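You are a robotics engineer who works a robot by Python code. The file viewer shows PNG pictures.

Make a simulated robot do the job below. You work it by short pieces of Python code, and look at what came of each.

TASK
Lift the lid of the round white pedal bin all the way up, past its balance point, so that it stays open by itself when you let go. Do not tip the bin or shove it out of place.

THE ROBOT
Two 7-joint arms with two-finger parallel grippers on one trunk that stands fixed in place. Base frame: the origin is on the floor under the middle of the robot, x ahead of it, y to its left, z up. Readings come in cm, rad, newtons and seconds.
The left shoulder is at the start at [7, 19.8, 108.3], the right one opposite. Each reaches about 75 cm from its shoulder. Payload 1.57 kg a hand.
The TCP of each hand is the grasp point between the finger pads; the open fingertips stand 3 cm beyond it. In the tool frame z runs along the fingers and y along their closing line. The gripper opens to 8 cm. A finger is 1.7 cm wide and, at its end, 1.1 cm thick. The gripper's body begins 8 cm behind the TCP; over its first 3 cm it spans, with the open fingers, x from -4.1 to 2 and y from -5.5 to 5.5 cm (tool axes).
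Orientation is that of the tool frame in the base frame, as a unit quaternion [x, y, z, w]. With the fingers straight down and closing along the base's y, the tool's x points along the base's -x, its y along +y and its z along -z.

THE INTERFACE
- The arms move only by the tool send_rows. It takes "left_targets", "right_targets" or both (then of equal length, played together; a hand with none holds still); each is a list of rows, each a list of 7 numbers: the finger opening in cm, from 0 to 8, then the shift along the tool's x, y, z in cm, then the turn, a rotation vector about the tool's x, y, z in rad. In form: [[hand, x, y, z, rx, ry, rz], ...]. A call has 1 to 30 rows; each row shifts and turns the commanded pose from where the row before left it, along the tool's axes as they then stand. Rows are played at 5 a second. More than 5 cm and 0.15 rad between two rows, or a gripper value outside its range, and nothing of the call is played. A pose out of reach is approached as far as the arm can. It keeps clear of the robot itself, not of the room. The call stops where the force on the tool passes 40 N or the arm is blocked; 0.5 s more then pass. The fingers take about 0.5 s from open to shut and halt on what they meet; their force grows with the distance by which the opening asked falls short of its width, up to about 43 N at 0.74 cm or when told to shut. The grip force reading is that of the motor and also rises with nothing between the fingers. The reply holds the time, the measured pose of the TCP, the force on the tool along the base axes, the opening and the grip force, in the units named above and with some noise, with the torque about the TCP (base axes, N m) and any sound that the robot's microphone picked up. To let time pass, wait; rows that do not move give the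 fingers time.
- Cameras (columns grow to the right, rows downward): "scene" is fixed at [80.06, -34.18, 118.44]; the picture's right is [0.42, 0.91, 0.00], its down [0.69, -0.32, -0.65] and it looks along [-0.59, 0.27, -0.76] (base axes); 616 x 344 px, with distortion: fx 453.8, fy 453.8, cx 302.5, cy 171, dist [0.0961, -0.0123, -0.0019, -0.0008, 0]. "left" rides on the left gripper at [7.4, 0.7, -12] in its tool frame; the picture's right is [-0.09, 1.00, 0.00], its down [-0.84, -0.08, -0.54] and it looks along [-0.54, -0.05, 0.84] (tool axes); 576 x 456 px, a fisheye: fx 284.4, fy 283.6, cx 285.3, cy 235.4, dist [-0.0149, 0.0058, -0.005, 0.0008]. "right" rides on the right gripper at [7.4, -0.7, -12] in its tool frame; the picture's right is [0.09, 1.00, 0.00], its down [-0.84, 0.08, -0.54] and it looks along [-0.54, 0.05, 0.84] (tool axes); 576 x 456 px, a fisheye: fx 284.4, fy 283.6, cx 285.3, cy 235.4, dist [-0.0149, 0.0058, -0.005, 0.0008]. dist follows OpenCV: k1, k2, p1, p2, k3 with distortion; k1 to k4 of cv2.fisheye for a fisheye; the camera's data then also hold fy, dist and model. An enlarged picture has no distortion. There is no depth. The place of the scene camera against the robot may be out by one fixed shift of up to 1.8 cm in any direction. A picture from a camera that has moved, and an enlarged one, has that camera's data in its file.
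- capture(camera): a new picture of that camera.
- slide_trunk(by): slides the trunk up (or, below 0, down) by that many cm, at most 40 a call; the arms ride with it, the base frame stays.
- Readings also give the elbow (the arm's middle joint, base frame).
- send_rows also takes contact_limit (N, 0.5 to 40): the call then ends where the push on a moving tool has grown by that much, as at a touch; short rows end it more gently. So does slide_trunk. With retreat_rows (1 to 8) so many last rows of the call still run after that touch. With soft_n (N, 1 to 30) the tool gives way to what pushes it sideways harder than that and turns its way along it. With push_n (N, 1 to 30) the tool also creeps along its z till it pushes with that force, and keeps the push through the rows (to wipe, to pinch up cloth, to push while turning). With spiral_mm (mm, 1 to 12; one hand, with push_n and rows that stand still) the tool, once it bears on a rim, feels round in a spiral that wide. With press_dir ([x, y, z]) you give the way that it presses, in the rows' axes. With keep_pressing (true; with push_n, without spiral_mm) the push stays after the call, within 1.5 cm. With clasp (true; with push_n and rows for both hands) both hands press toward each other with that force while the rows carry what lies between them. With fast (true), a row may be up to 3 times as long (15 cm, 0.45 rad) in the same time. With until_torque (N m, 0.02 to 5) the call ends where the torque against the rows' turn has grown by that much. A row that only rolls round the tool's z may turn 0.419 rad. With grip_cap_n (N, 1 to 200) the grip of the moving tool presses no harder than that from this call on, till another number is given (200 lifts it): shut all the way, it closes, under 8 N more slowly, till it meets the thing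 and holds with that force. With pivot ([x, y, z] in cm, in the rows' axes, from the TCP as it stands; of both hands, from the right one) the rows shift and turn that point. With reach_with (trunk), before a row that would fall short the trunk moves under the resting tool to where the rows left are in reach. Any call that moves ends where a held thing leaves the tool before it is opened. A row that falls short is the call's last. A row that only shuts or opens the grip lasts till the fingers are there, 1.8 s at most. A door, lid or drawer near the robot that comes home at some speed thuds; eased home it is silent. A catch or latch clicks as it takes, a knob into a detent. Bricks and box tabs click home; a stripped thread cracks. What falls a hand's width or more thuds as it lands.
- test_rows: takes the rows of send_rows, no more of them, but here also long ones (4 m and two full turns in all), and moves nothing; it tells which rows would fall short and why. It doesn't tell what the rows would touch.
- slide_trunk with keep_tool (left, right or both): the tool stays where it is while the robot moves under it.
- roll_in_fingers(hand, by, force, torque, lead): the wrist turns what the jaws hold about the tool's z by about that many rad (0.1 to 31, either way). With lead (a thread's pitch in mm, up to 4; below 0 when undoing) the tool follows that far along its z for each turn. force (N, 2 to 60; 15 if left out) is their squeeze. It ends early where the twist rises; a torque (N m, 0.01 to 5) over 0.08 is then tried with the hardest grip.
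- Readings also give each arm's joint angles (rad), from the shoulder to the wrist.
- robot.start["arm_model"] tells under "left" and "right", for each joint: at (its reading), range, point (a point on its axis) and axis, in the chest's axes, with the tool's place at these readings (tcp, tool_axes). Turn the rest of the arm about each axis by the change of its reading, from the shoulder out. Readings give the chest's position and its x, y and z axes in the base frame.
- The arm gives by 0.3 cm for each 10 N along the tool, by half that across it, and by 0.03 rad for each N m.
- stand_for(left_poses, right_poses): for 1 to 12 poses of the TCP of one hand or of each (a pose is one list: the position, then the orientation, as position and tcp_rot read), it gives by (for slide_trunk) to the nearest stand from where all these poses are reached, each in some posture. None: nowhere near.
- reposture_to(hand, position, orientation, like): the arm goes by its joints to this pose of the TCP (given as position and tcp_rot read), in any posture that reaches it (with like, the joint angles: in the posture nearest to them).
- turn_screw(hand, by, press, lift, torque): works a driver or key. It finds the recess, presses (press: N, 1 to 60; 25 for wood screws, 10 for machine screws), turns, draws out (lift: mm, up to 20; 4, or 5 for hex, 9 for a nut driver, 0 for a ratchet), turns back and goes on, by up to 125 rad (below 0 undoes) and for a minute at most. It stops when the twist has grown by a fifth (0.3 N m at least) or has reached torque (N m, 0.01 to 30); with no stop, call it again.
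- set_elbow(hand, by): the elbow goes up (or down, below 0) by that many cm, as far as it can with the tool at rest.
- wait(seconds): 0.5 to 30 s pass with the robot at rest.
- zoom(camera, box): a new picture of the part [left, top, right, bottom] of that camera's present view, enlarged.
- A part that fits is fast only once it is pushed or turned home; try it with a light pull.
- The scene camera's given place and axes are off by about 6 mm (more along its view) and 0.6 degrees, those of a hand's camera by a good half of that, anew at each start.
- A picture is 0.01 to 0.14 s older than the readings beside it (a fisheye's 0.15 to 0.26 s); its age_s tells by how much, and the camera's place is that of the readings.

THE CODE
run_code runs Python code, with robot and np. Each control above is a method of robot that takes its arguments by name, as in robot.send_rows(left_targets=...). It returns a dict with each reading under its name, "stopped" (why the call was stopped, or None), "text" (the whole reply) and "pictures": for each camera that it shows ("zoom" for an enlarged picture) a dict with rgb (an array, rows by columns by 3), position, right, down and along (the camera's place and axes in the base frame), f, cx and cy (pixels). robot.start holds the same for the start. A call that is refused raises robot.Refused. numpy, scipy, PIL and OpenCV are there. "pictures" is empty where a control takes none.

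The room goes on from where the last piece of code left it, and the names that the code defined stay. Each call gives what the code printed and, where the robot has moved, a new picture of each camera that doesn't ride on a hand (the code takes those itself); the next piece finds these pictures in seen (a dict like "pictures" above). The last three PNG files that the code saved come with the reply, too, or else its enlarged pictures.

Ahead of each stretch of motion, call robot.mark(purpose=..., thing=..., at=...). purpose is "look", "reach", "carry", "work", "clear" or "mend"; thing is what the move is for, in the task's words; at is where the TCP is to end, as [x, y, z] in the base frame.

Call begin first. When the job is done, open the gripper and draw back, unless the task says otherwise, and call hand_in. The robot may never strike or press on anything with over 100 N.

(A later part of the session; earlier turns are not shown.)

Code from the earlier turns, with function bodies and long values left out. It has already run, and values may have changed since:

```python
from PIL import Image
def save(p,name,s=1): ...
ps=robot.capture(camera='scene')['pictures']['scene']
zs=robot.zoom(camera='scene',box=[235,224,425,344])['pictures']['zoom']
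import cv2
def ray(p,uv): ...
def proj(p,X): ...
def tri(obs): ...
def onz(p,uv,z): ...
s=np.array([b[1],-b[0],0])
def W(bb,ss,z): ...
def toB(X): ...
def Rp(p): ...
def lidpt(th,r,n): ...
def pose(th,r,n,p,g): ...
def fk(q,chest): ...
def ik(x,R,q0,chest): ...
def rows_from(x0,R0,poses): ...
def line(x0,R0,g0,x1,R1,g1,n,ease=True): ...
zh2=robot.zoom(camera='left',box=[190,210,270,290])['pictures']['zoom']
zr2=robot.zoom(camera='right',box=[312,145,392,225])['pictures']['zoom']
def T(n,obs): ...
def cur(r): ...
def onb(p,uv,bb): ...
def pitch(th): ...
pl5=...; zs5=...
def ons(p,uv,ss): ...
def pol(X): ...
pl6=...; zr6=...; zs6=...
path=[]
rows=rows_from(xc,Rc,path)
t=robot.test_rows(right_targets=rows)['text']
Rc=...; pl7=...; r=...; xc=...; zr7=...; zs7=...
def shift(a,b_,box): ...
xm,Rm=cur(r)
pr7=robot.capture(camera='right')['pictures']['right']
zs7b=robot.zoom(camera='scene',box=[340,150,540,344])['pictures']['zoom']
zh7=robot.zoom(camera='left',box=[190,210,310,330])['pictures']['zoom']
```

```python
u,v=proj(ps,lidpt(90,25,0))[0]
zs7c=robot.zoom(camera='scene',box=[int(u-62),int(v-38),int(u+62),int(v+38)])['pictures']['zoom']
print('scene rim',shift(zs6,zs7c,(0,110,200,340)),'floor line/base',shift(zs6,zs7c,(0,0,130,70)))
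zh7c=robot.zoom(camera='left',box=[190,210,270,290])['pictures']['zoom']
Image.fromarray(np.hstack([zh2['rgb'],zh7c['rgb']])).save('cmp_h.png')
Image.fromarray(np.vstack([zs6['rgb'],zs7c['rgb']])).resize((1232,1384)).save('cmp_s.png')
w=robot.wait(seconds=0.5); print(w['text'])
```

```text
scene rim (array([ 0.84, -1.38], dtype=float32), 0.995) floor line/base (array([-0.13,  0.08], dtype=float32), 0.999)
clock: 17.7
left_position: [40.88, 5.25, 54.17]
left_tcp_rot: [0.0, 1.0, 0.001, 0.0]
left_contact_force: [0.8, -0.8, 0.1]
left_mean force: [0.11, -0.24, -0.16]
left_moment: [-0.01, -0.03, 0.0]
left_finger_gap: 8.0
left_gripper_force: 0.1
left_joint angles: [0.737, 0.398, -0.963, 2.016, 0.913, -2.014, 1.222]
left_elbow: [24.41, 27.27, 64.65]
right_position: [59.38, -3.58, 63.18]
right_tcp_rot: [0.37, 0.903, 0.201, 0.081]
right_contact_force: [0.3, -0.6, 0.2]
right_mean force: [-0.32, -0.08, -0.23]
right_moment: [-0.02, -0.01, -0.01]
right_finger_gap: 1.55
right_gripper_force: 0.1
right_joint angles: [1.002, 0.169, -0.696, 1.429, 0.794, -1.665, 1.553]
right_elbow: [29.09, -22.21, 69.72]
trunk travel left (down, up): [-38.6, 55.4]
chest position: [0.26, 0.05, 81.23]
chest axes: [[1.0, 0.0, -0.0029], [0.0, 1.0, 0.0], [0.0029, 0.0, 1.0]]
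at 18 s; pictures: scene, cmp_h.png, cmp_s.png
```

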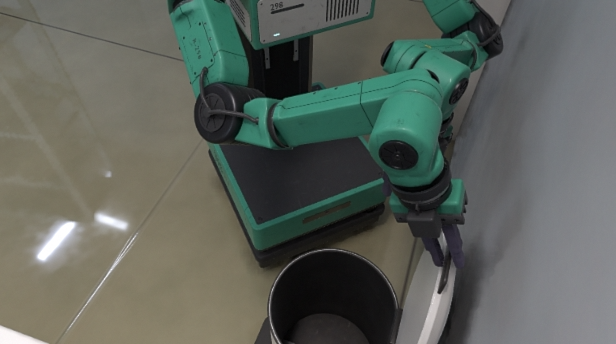

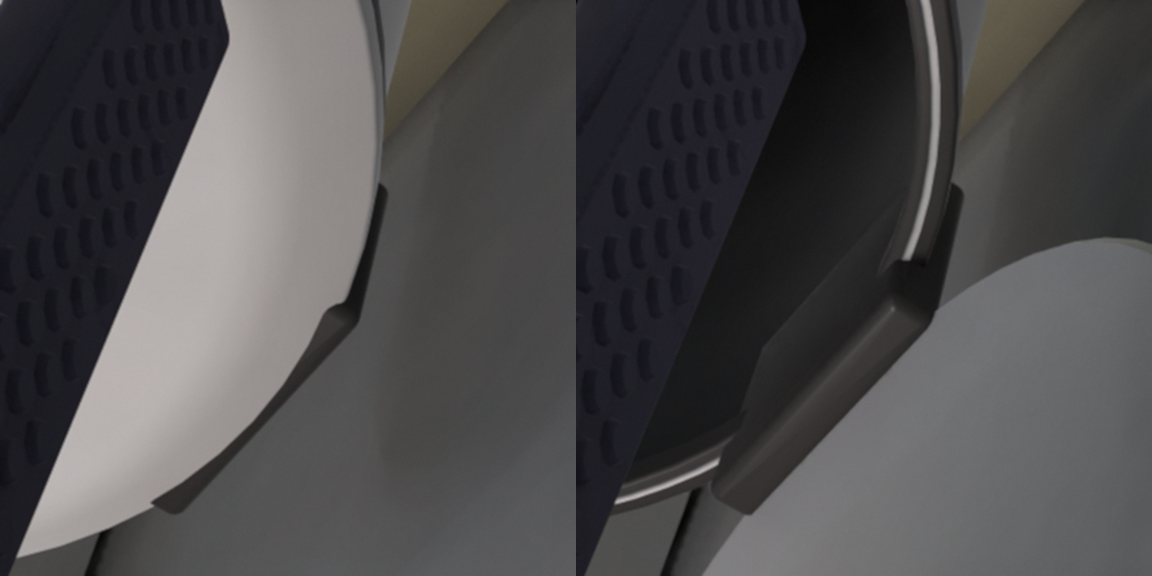

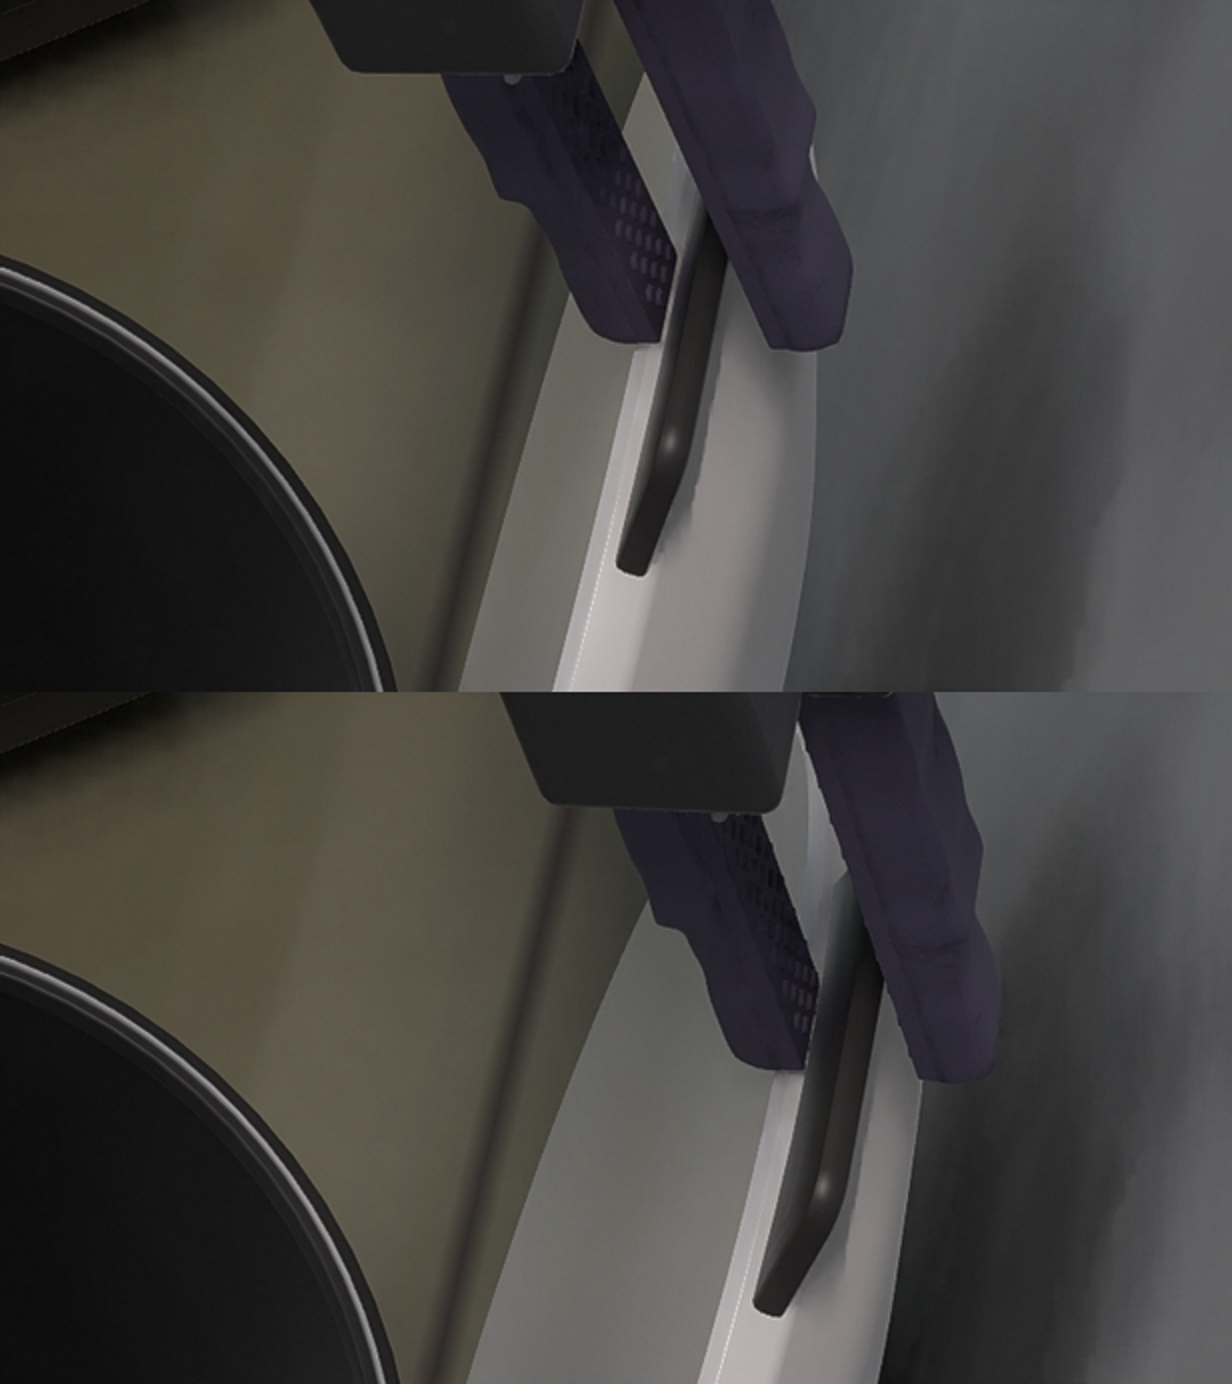

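```python
zsA=robot.zoom(camera='scene',box=[235,224,425,344])['pictures']['zoom']
print('pedal',shift(zs,zsA,(80,280,120,346)),'robot base',shift(zs,zsA,(60,20,200,100)))
u,v=305.785,252.108
zsB=robot.zoom(camera='scene',box=[int(u-52),int(v-32),int(u+52),int(v+32)])['pictures']['zoom']
print('front rim',shift(zs5,zsB,(125,235,235,346)),'robot base',shift(zs5,zsB,(10,100,140,260)),zsB['f'])
Image.fromarray(np.vstack([zs['rgb'],zsA['rgb']])).resize((1232,1384)).save('cmp_a.png')
for k in range(3):
    p=robot.capture(camera='left')['pictures']['left']
    print([ (nm,shift(pl6,p,box)[0]) for nm,box in (('rim',(95,125,190,165)),('rimL',(80,160,100,230)),('pedal',(142,92,178,120)),('base',(105,5,170,45)),('cab',(20,200,80,270)))])
```

```text
pedal (array([ 0.31, -0.04], dtype=float32), 0.995) robot base (array([0.23, 0.13], dtype=float32), 0.958)
front rim (array([ 0.93, -1.26], dtype=float32), 0.986) robot base (array([0.2 , 0.07], dtype=float32), 0.995) 2471.5
[('rim', array([ 0.37, -0.42], dtype=float32)), ('rimL', array([ 0.24, -0.28], dtype=float32)), ('pedal', array([ 0.55, -0.5 ], dtype=float32)), ('base', array([ 0.85, -0.1 ], dtype=float32)), ('cab', array([ 0.02, -0.07], dtype=float32))]
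[('rim', array([ 0.37, -0.4 ], dtype=float32)), ('rimL', array([ 0.23, -0.29], dtype=float32)), ('pedal', array([ 0.57, -0.53], dtype=float32)), ('base', array([ 0.87, -0.12], dtype=float32)), ('cab', array([-0.  , -0.06], dtype=float32))]
[('rim', array([ 0.39, -0.41], dtype=float32)), ('rimL', array([ 0.23, -0.3 ], dtype=float32)), ('pedal', array([ 0.54, -0.51], dtype=float32)), ('base', array([ 0.88, -0.1 ], dtype=float32)), ('cab', array([ 0.01, -0.08], dtype=float32))]
at 18 s; pictures: cmp_a.png
```

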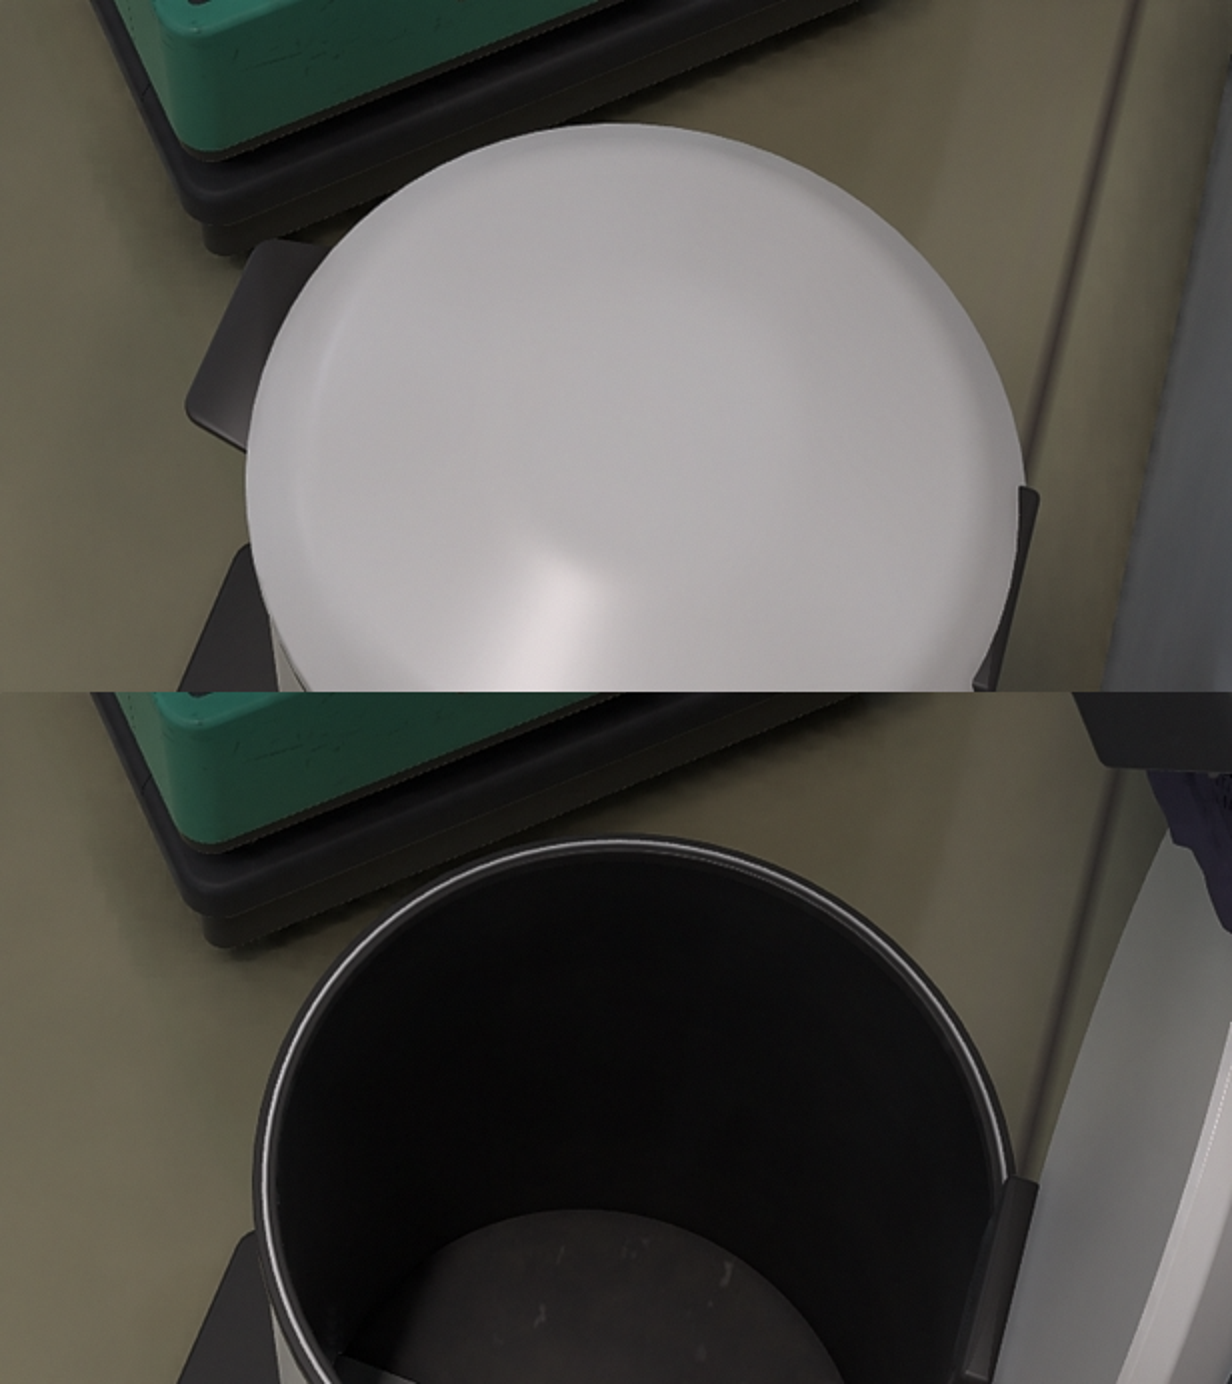

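```python
xe=W(-3,0,74)
robot.mark(purpose='clear',thing='lid of the pedal bin',at=[float(v) for v in xe])
r=robot.send_rows(right_targets=[[2.8,0,-0.1,0,0,0,0],[2.8,0,-0.1,0,0,0,0],[2.8,0,0,0,0,0,0]]); print(r['text'])
zr8=robot.zoom(camera='right',box=[215,120,355,260])['pictures']['zoom']; save(zr8,'zr.png')
zs8=robot.zoom(camera='scene',box=[375,225,499,301])['pictures']['zoom']
Image.fromarray(np.vstack([zs7['rgb'],zs8['rgb']])).resize((1232,1384)).save('cmp_s.png')
```

```text
clock: 18.3
left_position: [40.88, 5.24, 54.16]
left_tcp_rot: [0.0, 1.0, 0.001, 0.0]
left_contact_force: [0.4, -0.7, -0.2]
left_moment: [0.03, 0.05, 0.0]
left_finger_gap: 8.0
left_gripper_force: 0.1
left_joint angles: [0.737, 0.398, -0.963, 2.016, 0.913, -2.014, 1.223]
left_elbow: [24.41, 27.27, 64.65]
right_position: [59.23, -3.83, 63.04]
right_tcp_rot: [0.37, 0.904, 0.199, 0.082]
right_contact_force: [0.0, 1.0, 0.3]
right_moment: [-0.05, 0.04, -0.01]
right_finger_gap: 2.84
right_gripper_force: 0.0
right_joint angles: [0.995, 0.176, -0.693, 1.438, 0.796, -1.669, 1.552]
right_elbow: [29.21, -22.72, 69.39]
right joints allow a turn about the tool's z of: [1.745, -4.712]
trunk travel left (down, up): [-38.6, 55.4]
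chest position: [0.26, 0.05, 81.23]
chest axes: [[1.0, 0.0, -0.003], [0.0, 1.0, 0.0], [0.003, 0.0, 1.0]]
at 18 s; pictures: scene, zr.png, cmp_s.png
```

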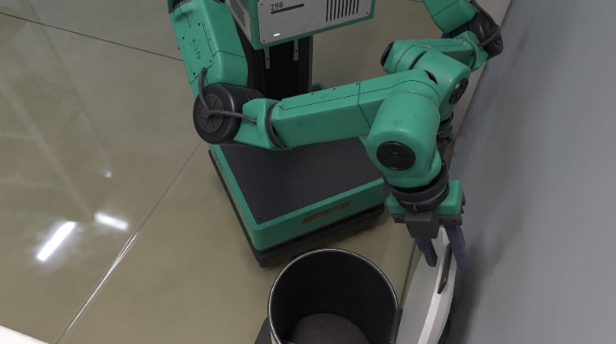

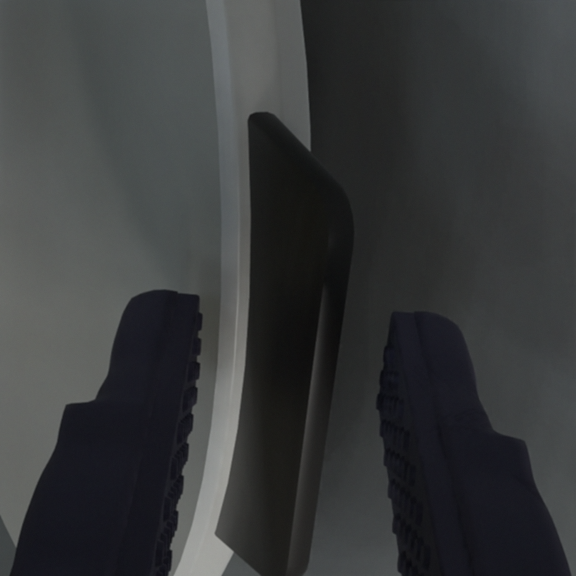

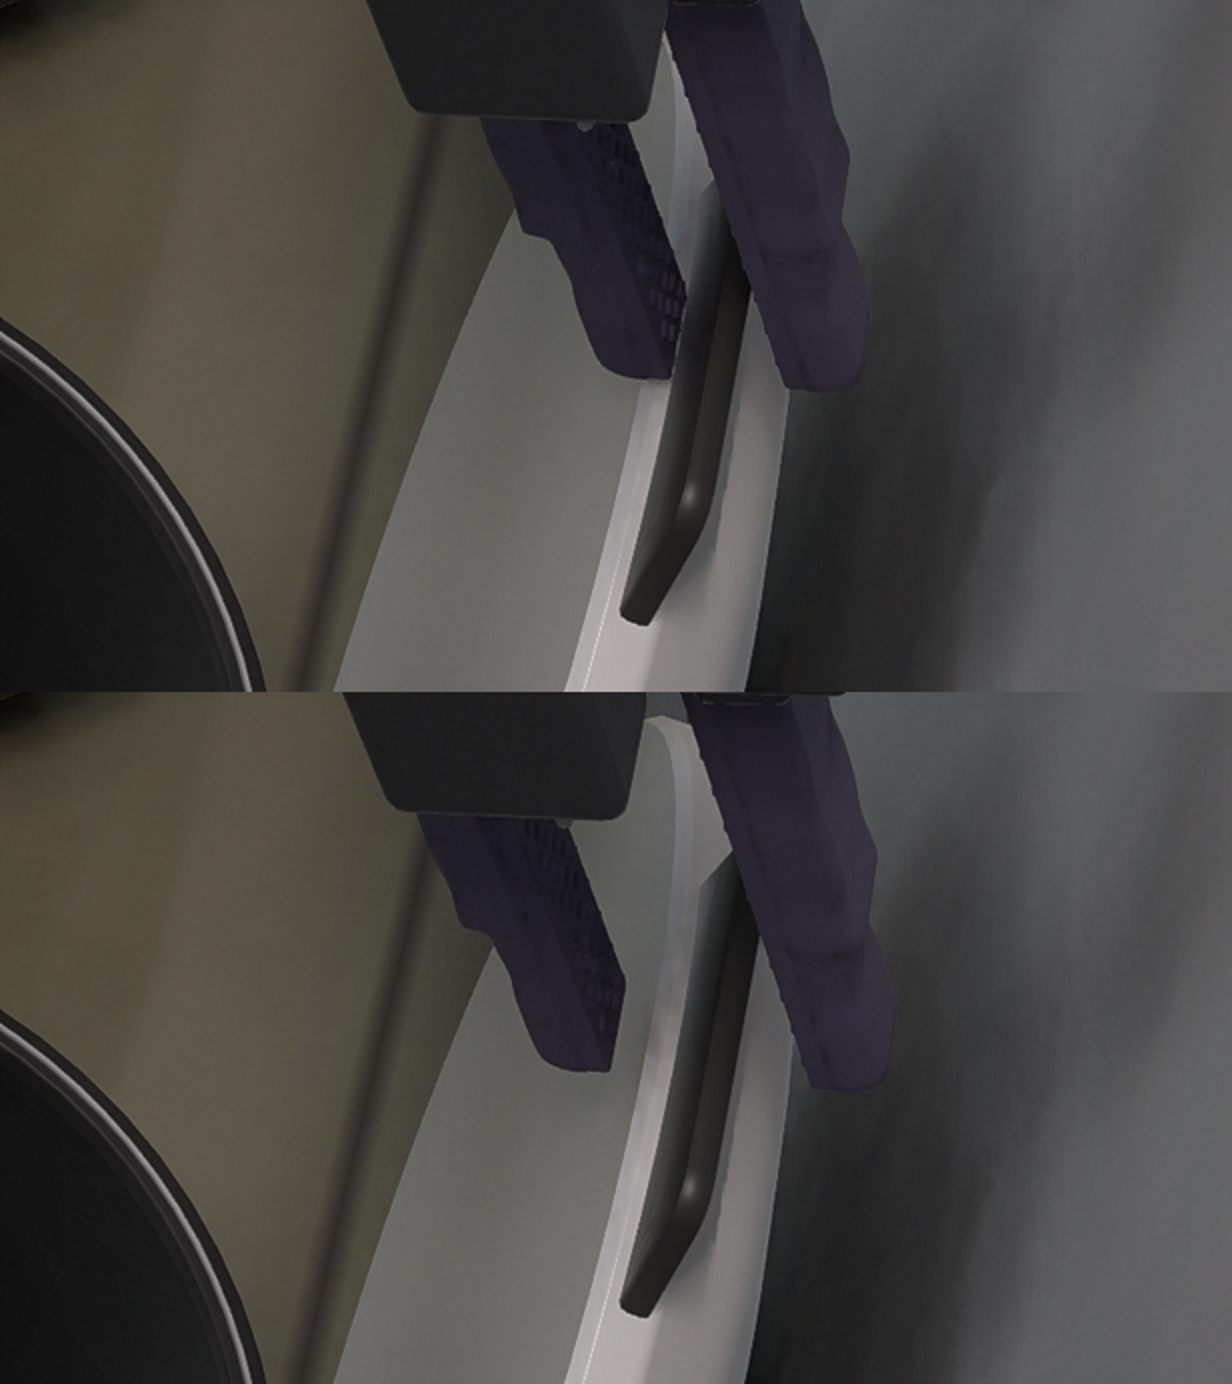

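```python
XA=T('rootA',[(zr8,(249,119)),(zs8,(351,97))]);print(pol(XA))
XB=T('rootB',[(zr8,(215,534)),(zs8,(310,306))]);print(pol(XB),np.linalg.norm(XA-XB))
X=T('tip now',[(zr8,(199,294)),(zs8,(313,144))]);print(pol(X)); xm,Rm=cur(r); print(Rm.inv().apply(X-xm))
X=T('tip at touch',[(zr7,(241,298)),(zs7,(343,149))]);print(pol(X))
def two(p,a,bb,w):
    o,d1=ray(p,a);_,d2=ray(p,bb)
    t=np.linalg.lstsq(np.stack([-d1,d2],1),w*s,rcond=None)[0]; return pol(o+t[0]*d1),pol(o+t[1]*d2)
print(two(zr8,(249,119),(215,534),7.63))
print('closed',two(zr2,(470,236),(146,460),7.63))
z1=robot.zoom(camera='scene',box=[425,235,470,297])['pictures']['zoom']; save(z1,'z1.png',2)
Image.fromarray(np.hstack([np.clip(zr6['rgb'][200:420,150:380]*2.2,0,255).astype(np.uint8),np.clip(zr7['rgb'][200:420,150:380]*2.2,0,255).astype(np.uint8),np.clip(zr8['rgb'][200:420,150:380]*2.2,0,255).astype(np.uint8)])).resize((690*2,440),Image.LANCZOS).save('c.png')
pr8=robot.capture(camera='right')['pictures']['right']
z2=robot.zoom(camera='right',box=[140,70,260,190])['pictures']['zoom']; save(z2,'z2.png',2)
```

```text
rootA [57.16 -0.9  60.2 ] [14.45 -3.68 60.2 ] [0.39, 0.39]
[25.2  95.13 -3.68]
rootB [62.42 -6.03 59.73] [14.5   3.66 59.73] [0.3, 0.3]
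[24.74 95.34  3.66] 7.361556661869193
tip now [58.22 -3.14 60.62] [13.6  -1.35 60.62] [0.3, 0.3]
[25.55 93.14 -1.35]
[ 1.2  -1.22  2.11]
tip at touch [58.86 -2.5  60.82] [14.51 -1.35 60.82] [0.28, 0.28]
[25.83 95.13 -1.35]
(array([23.85, 95.93, -3.22]), array([23.82, 95.78,  4.41]))
closed (array([23.95,  0.9 , -3.71]), array([23.97,  0.89,  3.92]))
at 18 s; pictures: z1.png, c.png, z2.png
```

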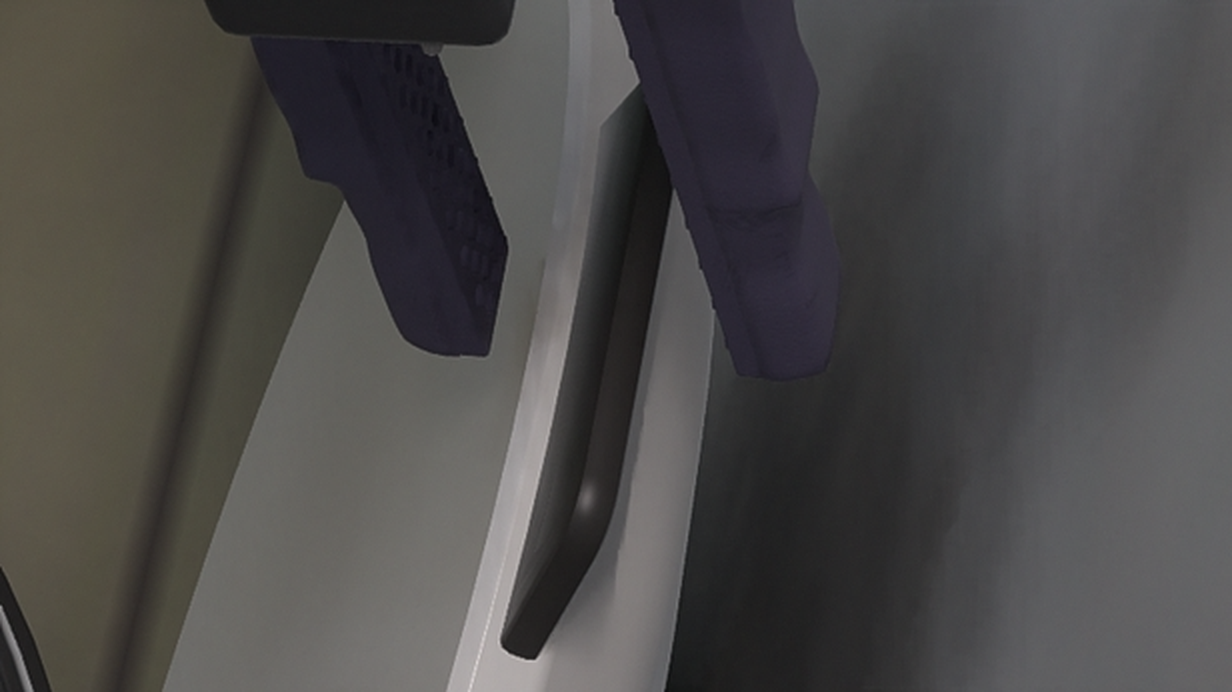

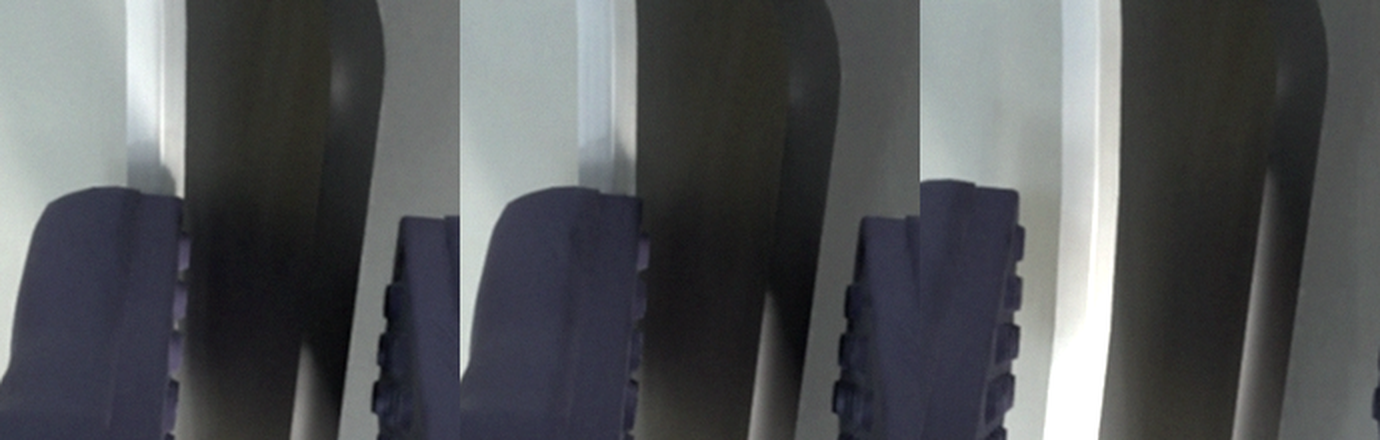

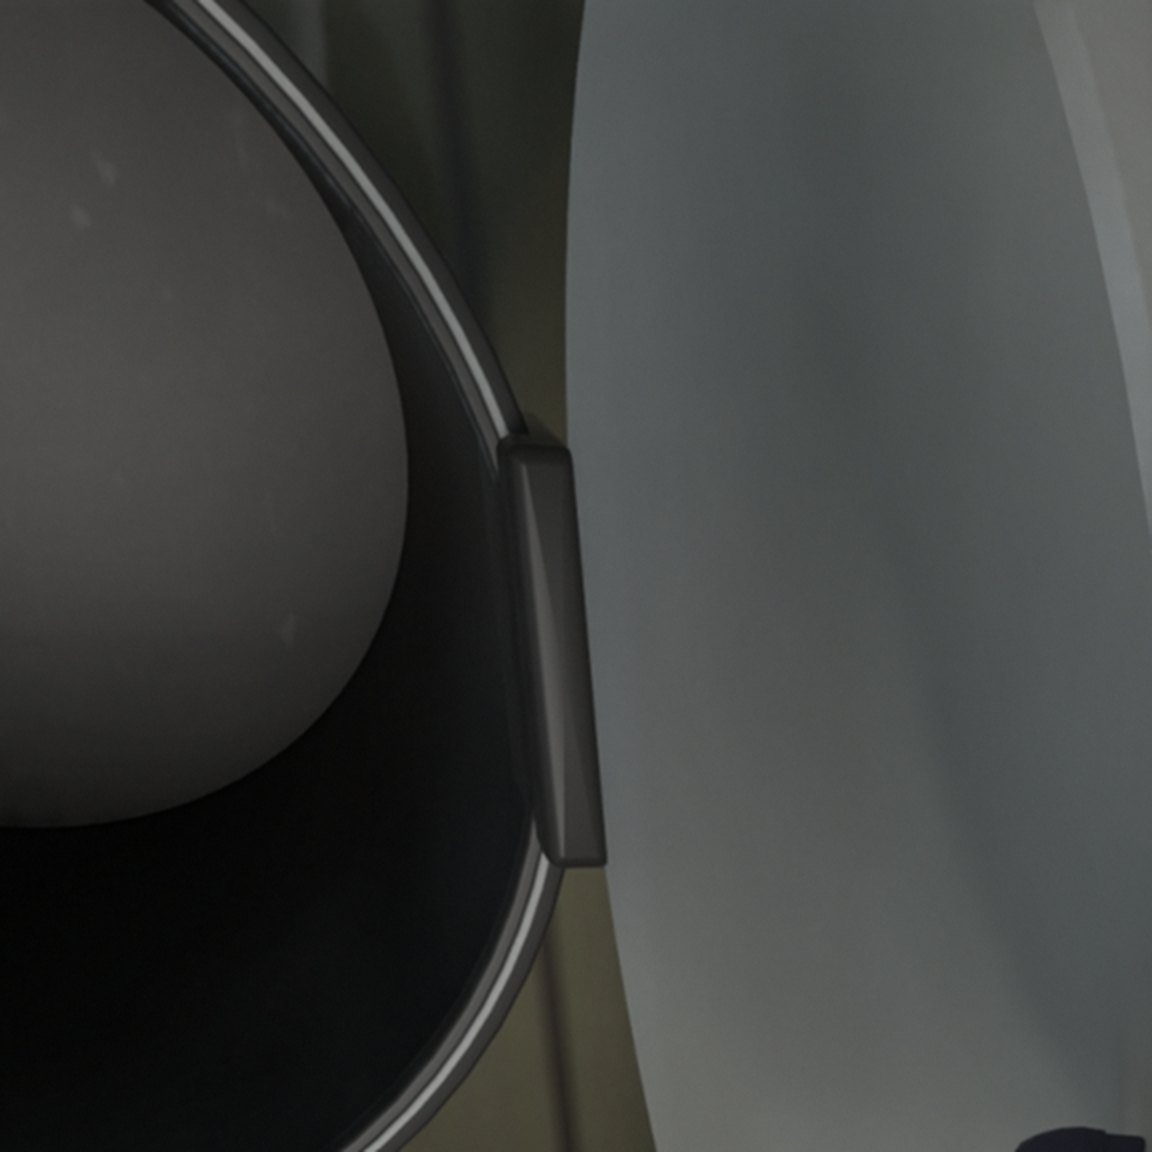

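```python
x0,R0=cur(r); q0=toB(x0)
ctrl=W(q0[0]-1.5,0,q0[2]+8.5); n=9; path=[]
for i in range(1,n+1):
    u=i/n; u=0.5*u+0.5*(3*u*u-2*u**3)
    path.append(((1-u)**2*x0+2*u*(1-u)*ctrl+u*u*xe,R0,2.8+5.2*np.clip((u-0.32)/0.55,0,1)))
rows=rows_from(x0,R0,path); print(np.array(rows))
t=robot.test_rows(right_targets=rows)['text']; print(t)
if 'every row' in t:
    r=robot.send_rows(right_targets=rows); print(r['text'])
    robot.wait(seconds=1.5)
    zs9=robot.zoom(camera='scene',box=[375,225,499,301])['pictures']['zoom']; save(zs9,'zs.png',2)
    print('lid shift',shift(zs8,zs9,(270,250,400,346)))
    save(robot.capture(camera='right')['pictures']['right'],'r.png',2)
    save(robot.capture(camera='left')['pictures']['left'],'l.png',2)
```

```text
[[ 2.8  -0.02  0.24 -1.21  0.    0.    0.  ]
 [ 2.8  -0.03  0.07 -1.7   0.    0.    0.  ]
 [ 2.8  -0.03 -0.33 -2.06  0.    0.    0.  ]
 [ 3.85 -0.02 -0.88 -2.28  0.    0.    0.  ]
 [ 5.16 -0.02 -1.48 -2.36  0.    0.    0.  ]
 [ 6.43 -0.01 -1.99 -2.3   0.    0.    0.  ]
 [ 7.58 -0.   -2.28 -2.1   0.    0.    0.  ]
 [ 8.    0.   -2.23 -1.75  0.    0.    0.  ]
 [ 8.    0.01 -1.79 -1.26  0.    0.    0.  ]]
every row is in reach
clock: 20.6
left_position: [40.88, 5.22, 54.16]
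left_tcp_rot: [0.0, 1.0, 0.001, 0.0]
left_contact_force: [0.9, -0.4, -0.2]
left_moment: [0.01, 0.01, -0.03]
left_finger_gap: 8.0
left_gripper_force: 0.1
left_joint angles: [0.738, 0.398, -0.963, 2.014, 0.913, -2.012, 1.222]
left_elbow: [24.41, 27.27, 64.65]
right_position: [47.54, -15.85, 74.08]
right_tcp_rot: [0.369, 0.903, 0.202, 0.084]
right_contact_force: [1.0, 0.6, -0.1]
right_moment: [0.0, 0.03, 0.01]
right_finger_gap: 7.97
right_gripper_force: 0.0
right_joint angles: [1.103, 0.89, -0.627, 2.114, 1.468, -1.777, 1.813]
right_elbow: [23.26, -38.22, 75.59]
right joints allow a turn about the tool's z of: [1.222, -4.712]
trunk travel left (down, up): [-38.6, 55.4]
chest position: [0.23, 0.01, 81.23]
chest axes: [[1.0, 0.0001, -0.0026], [-0.0001, 1.0, 0.0005], [0.0026, -0.0005, 1.0]]
lid shift (array([-0.13,  0.11], dtype=float32), 0.995)
at 22 s; pictures: scene, zs.png, r.png, l.png
```

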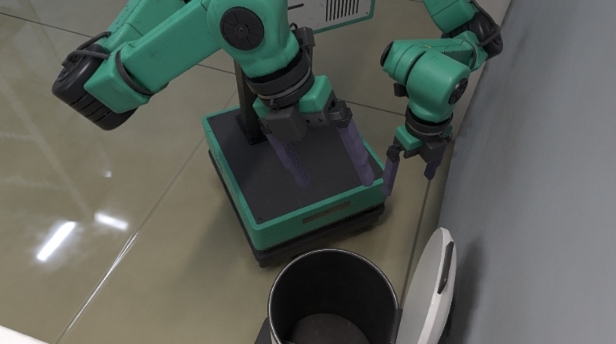

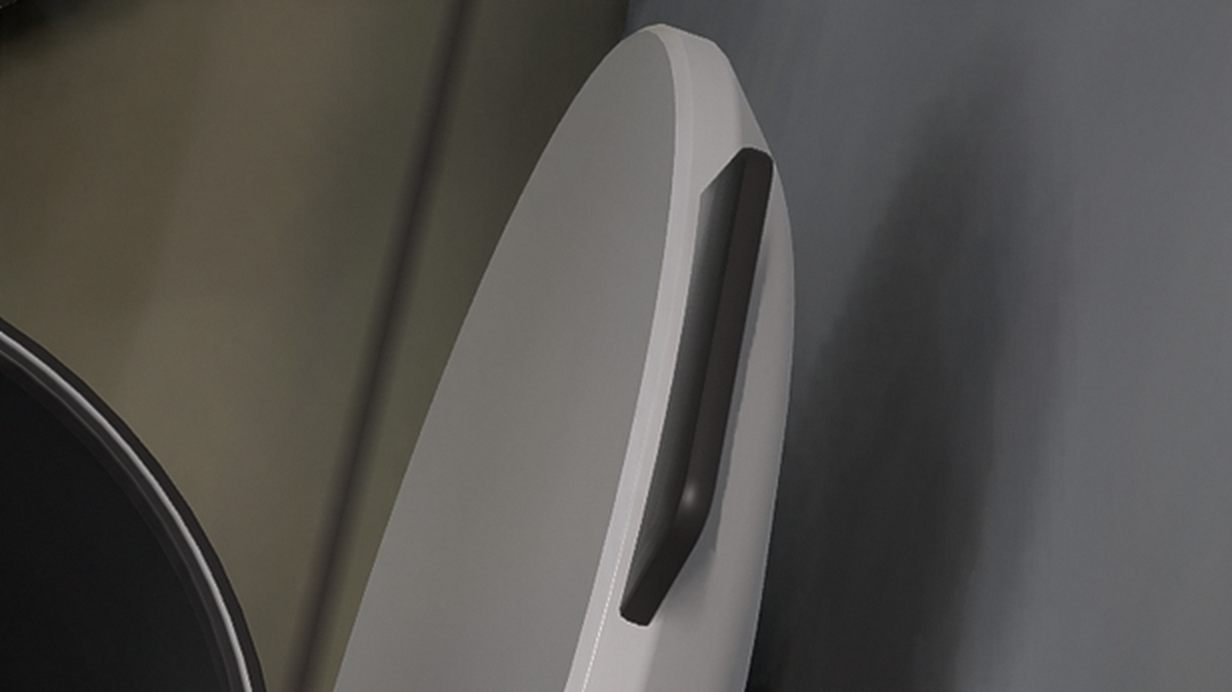

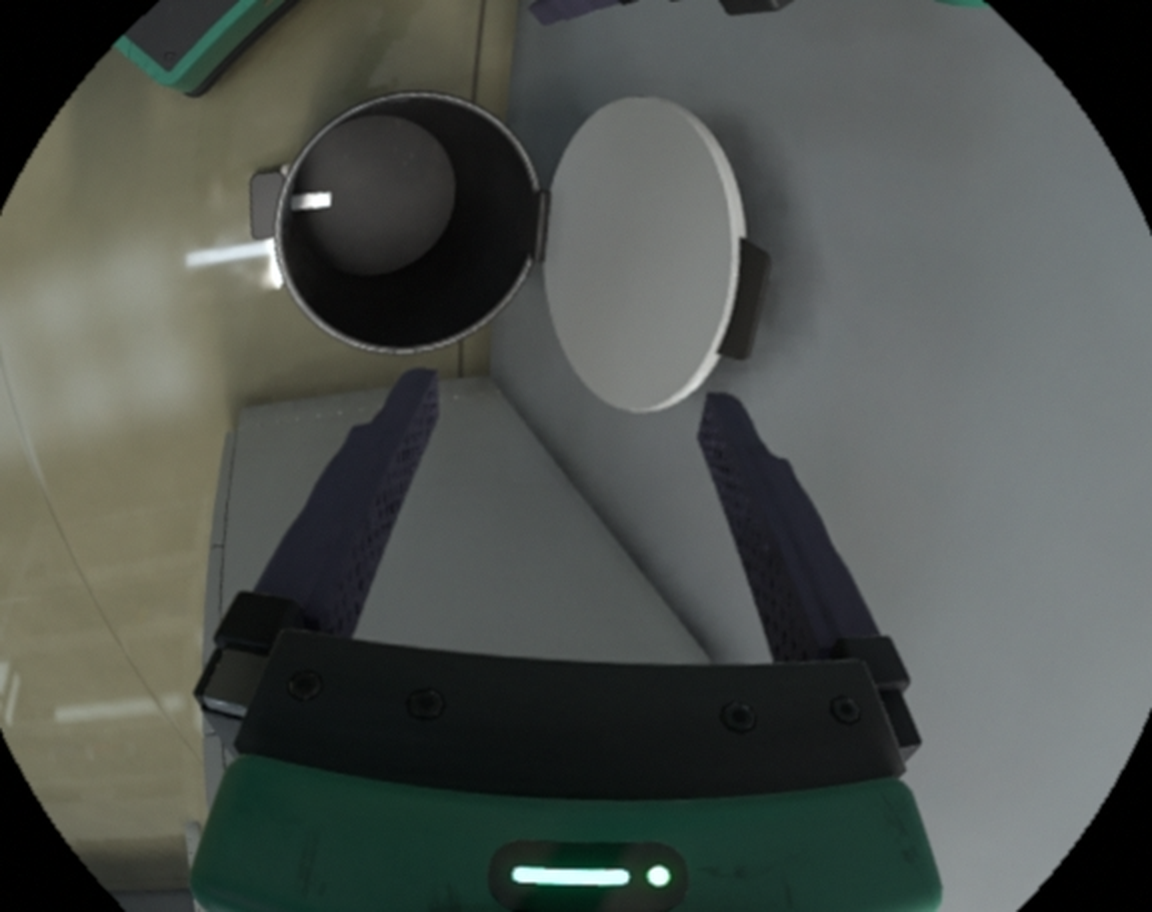

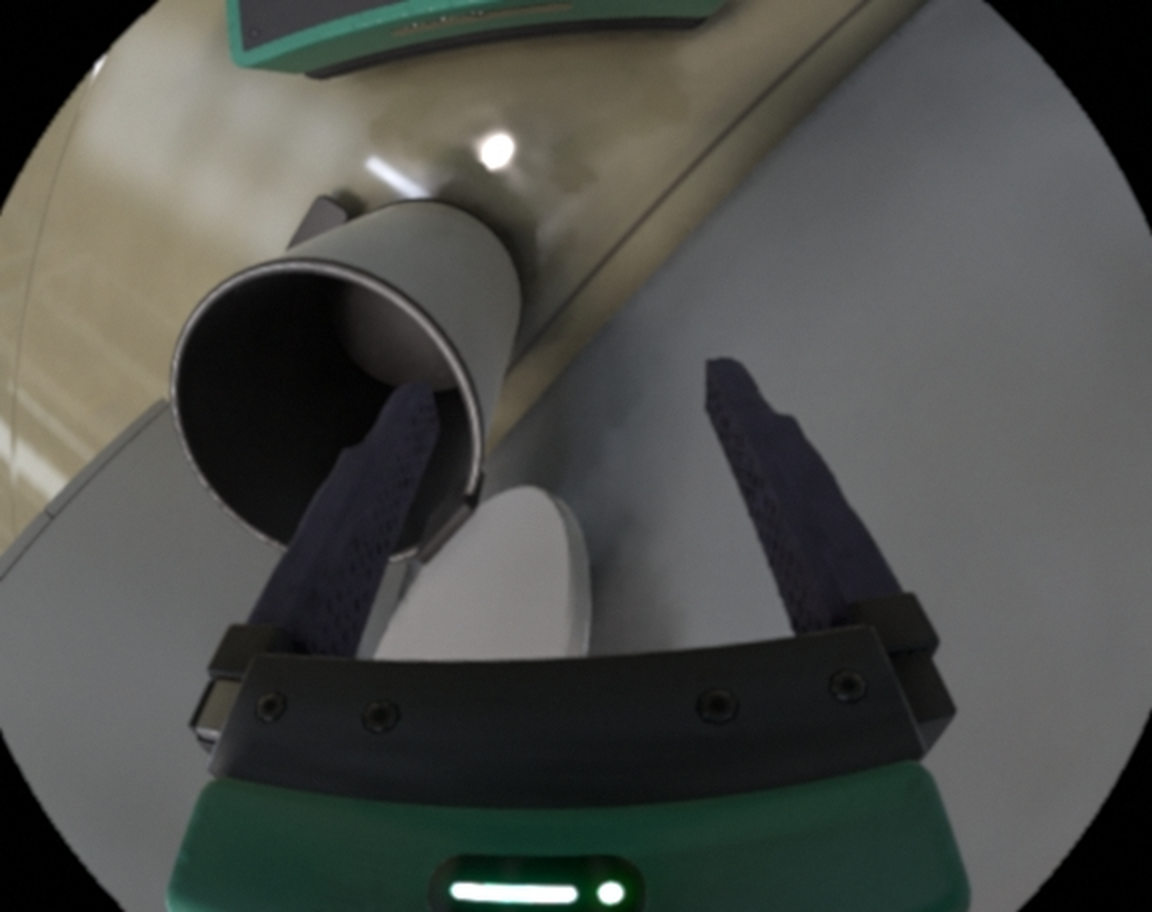

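Request:
hand_in()

```text
Handed in.
```

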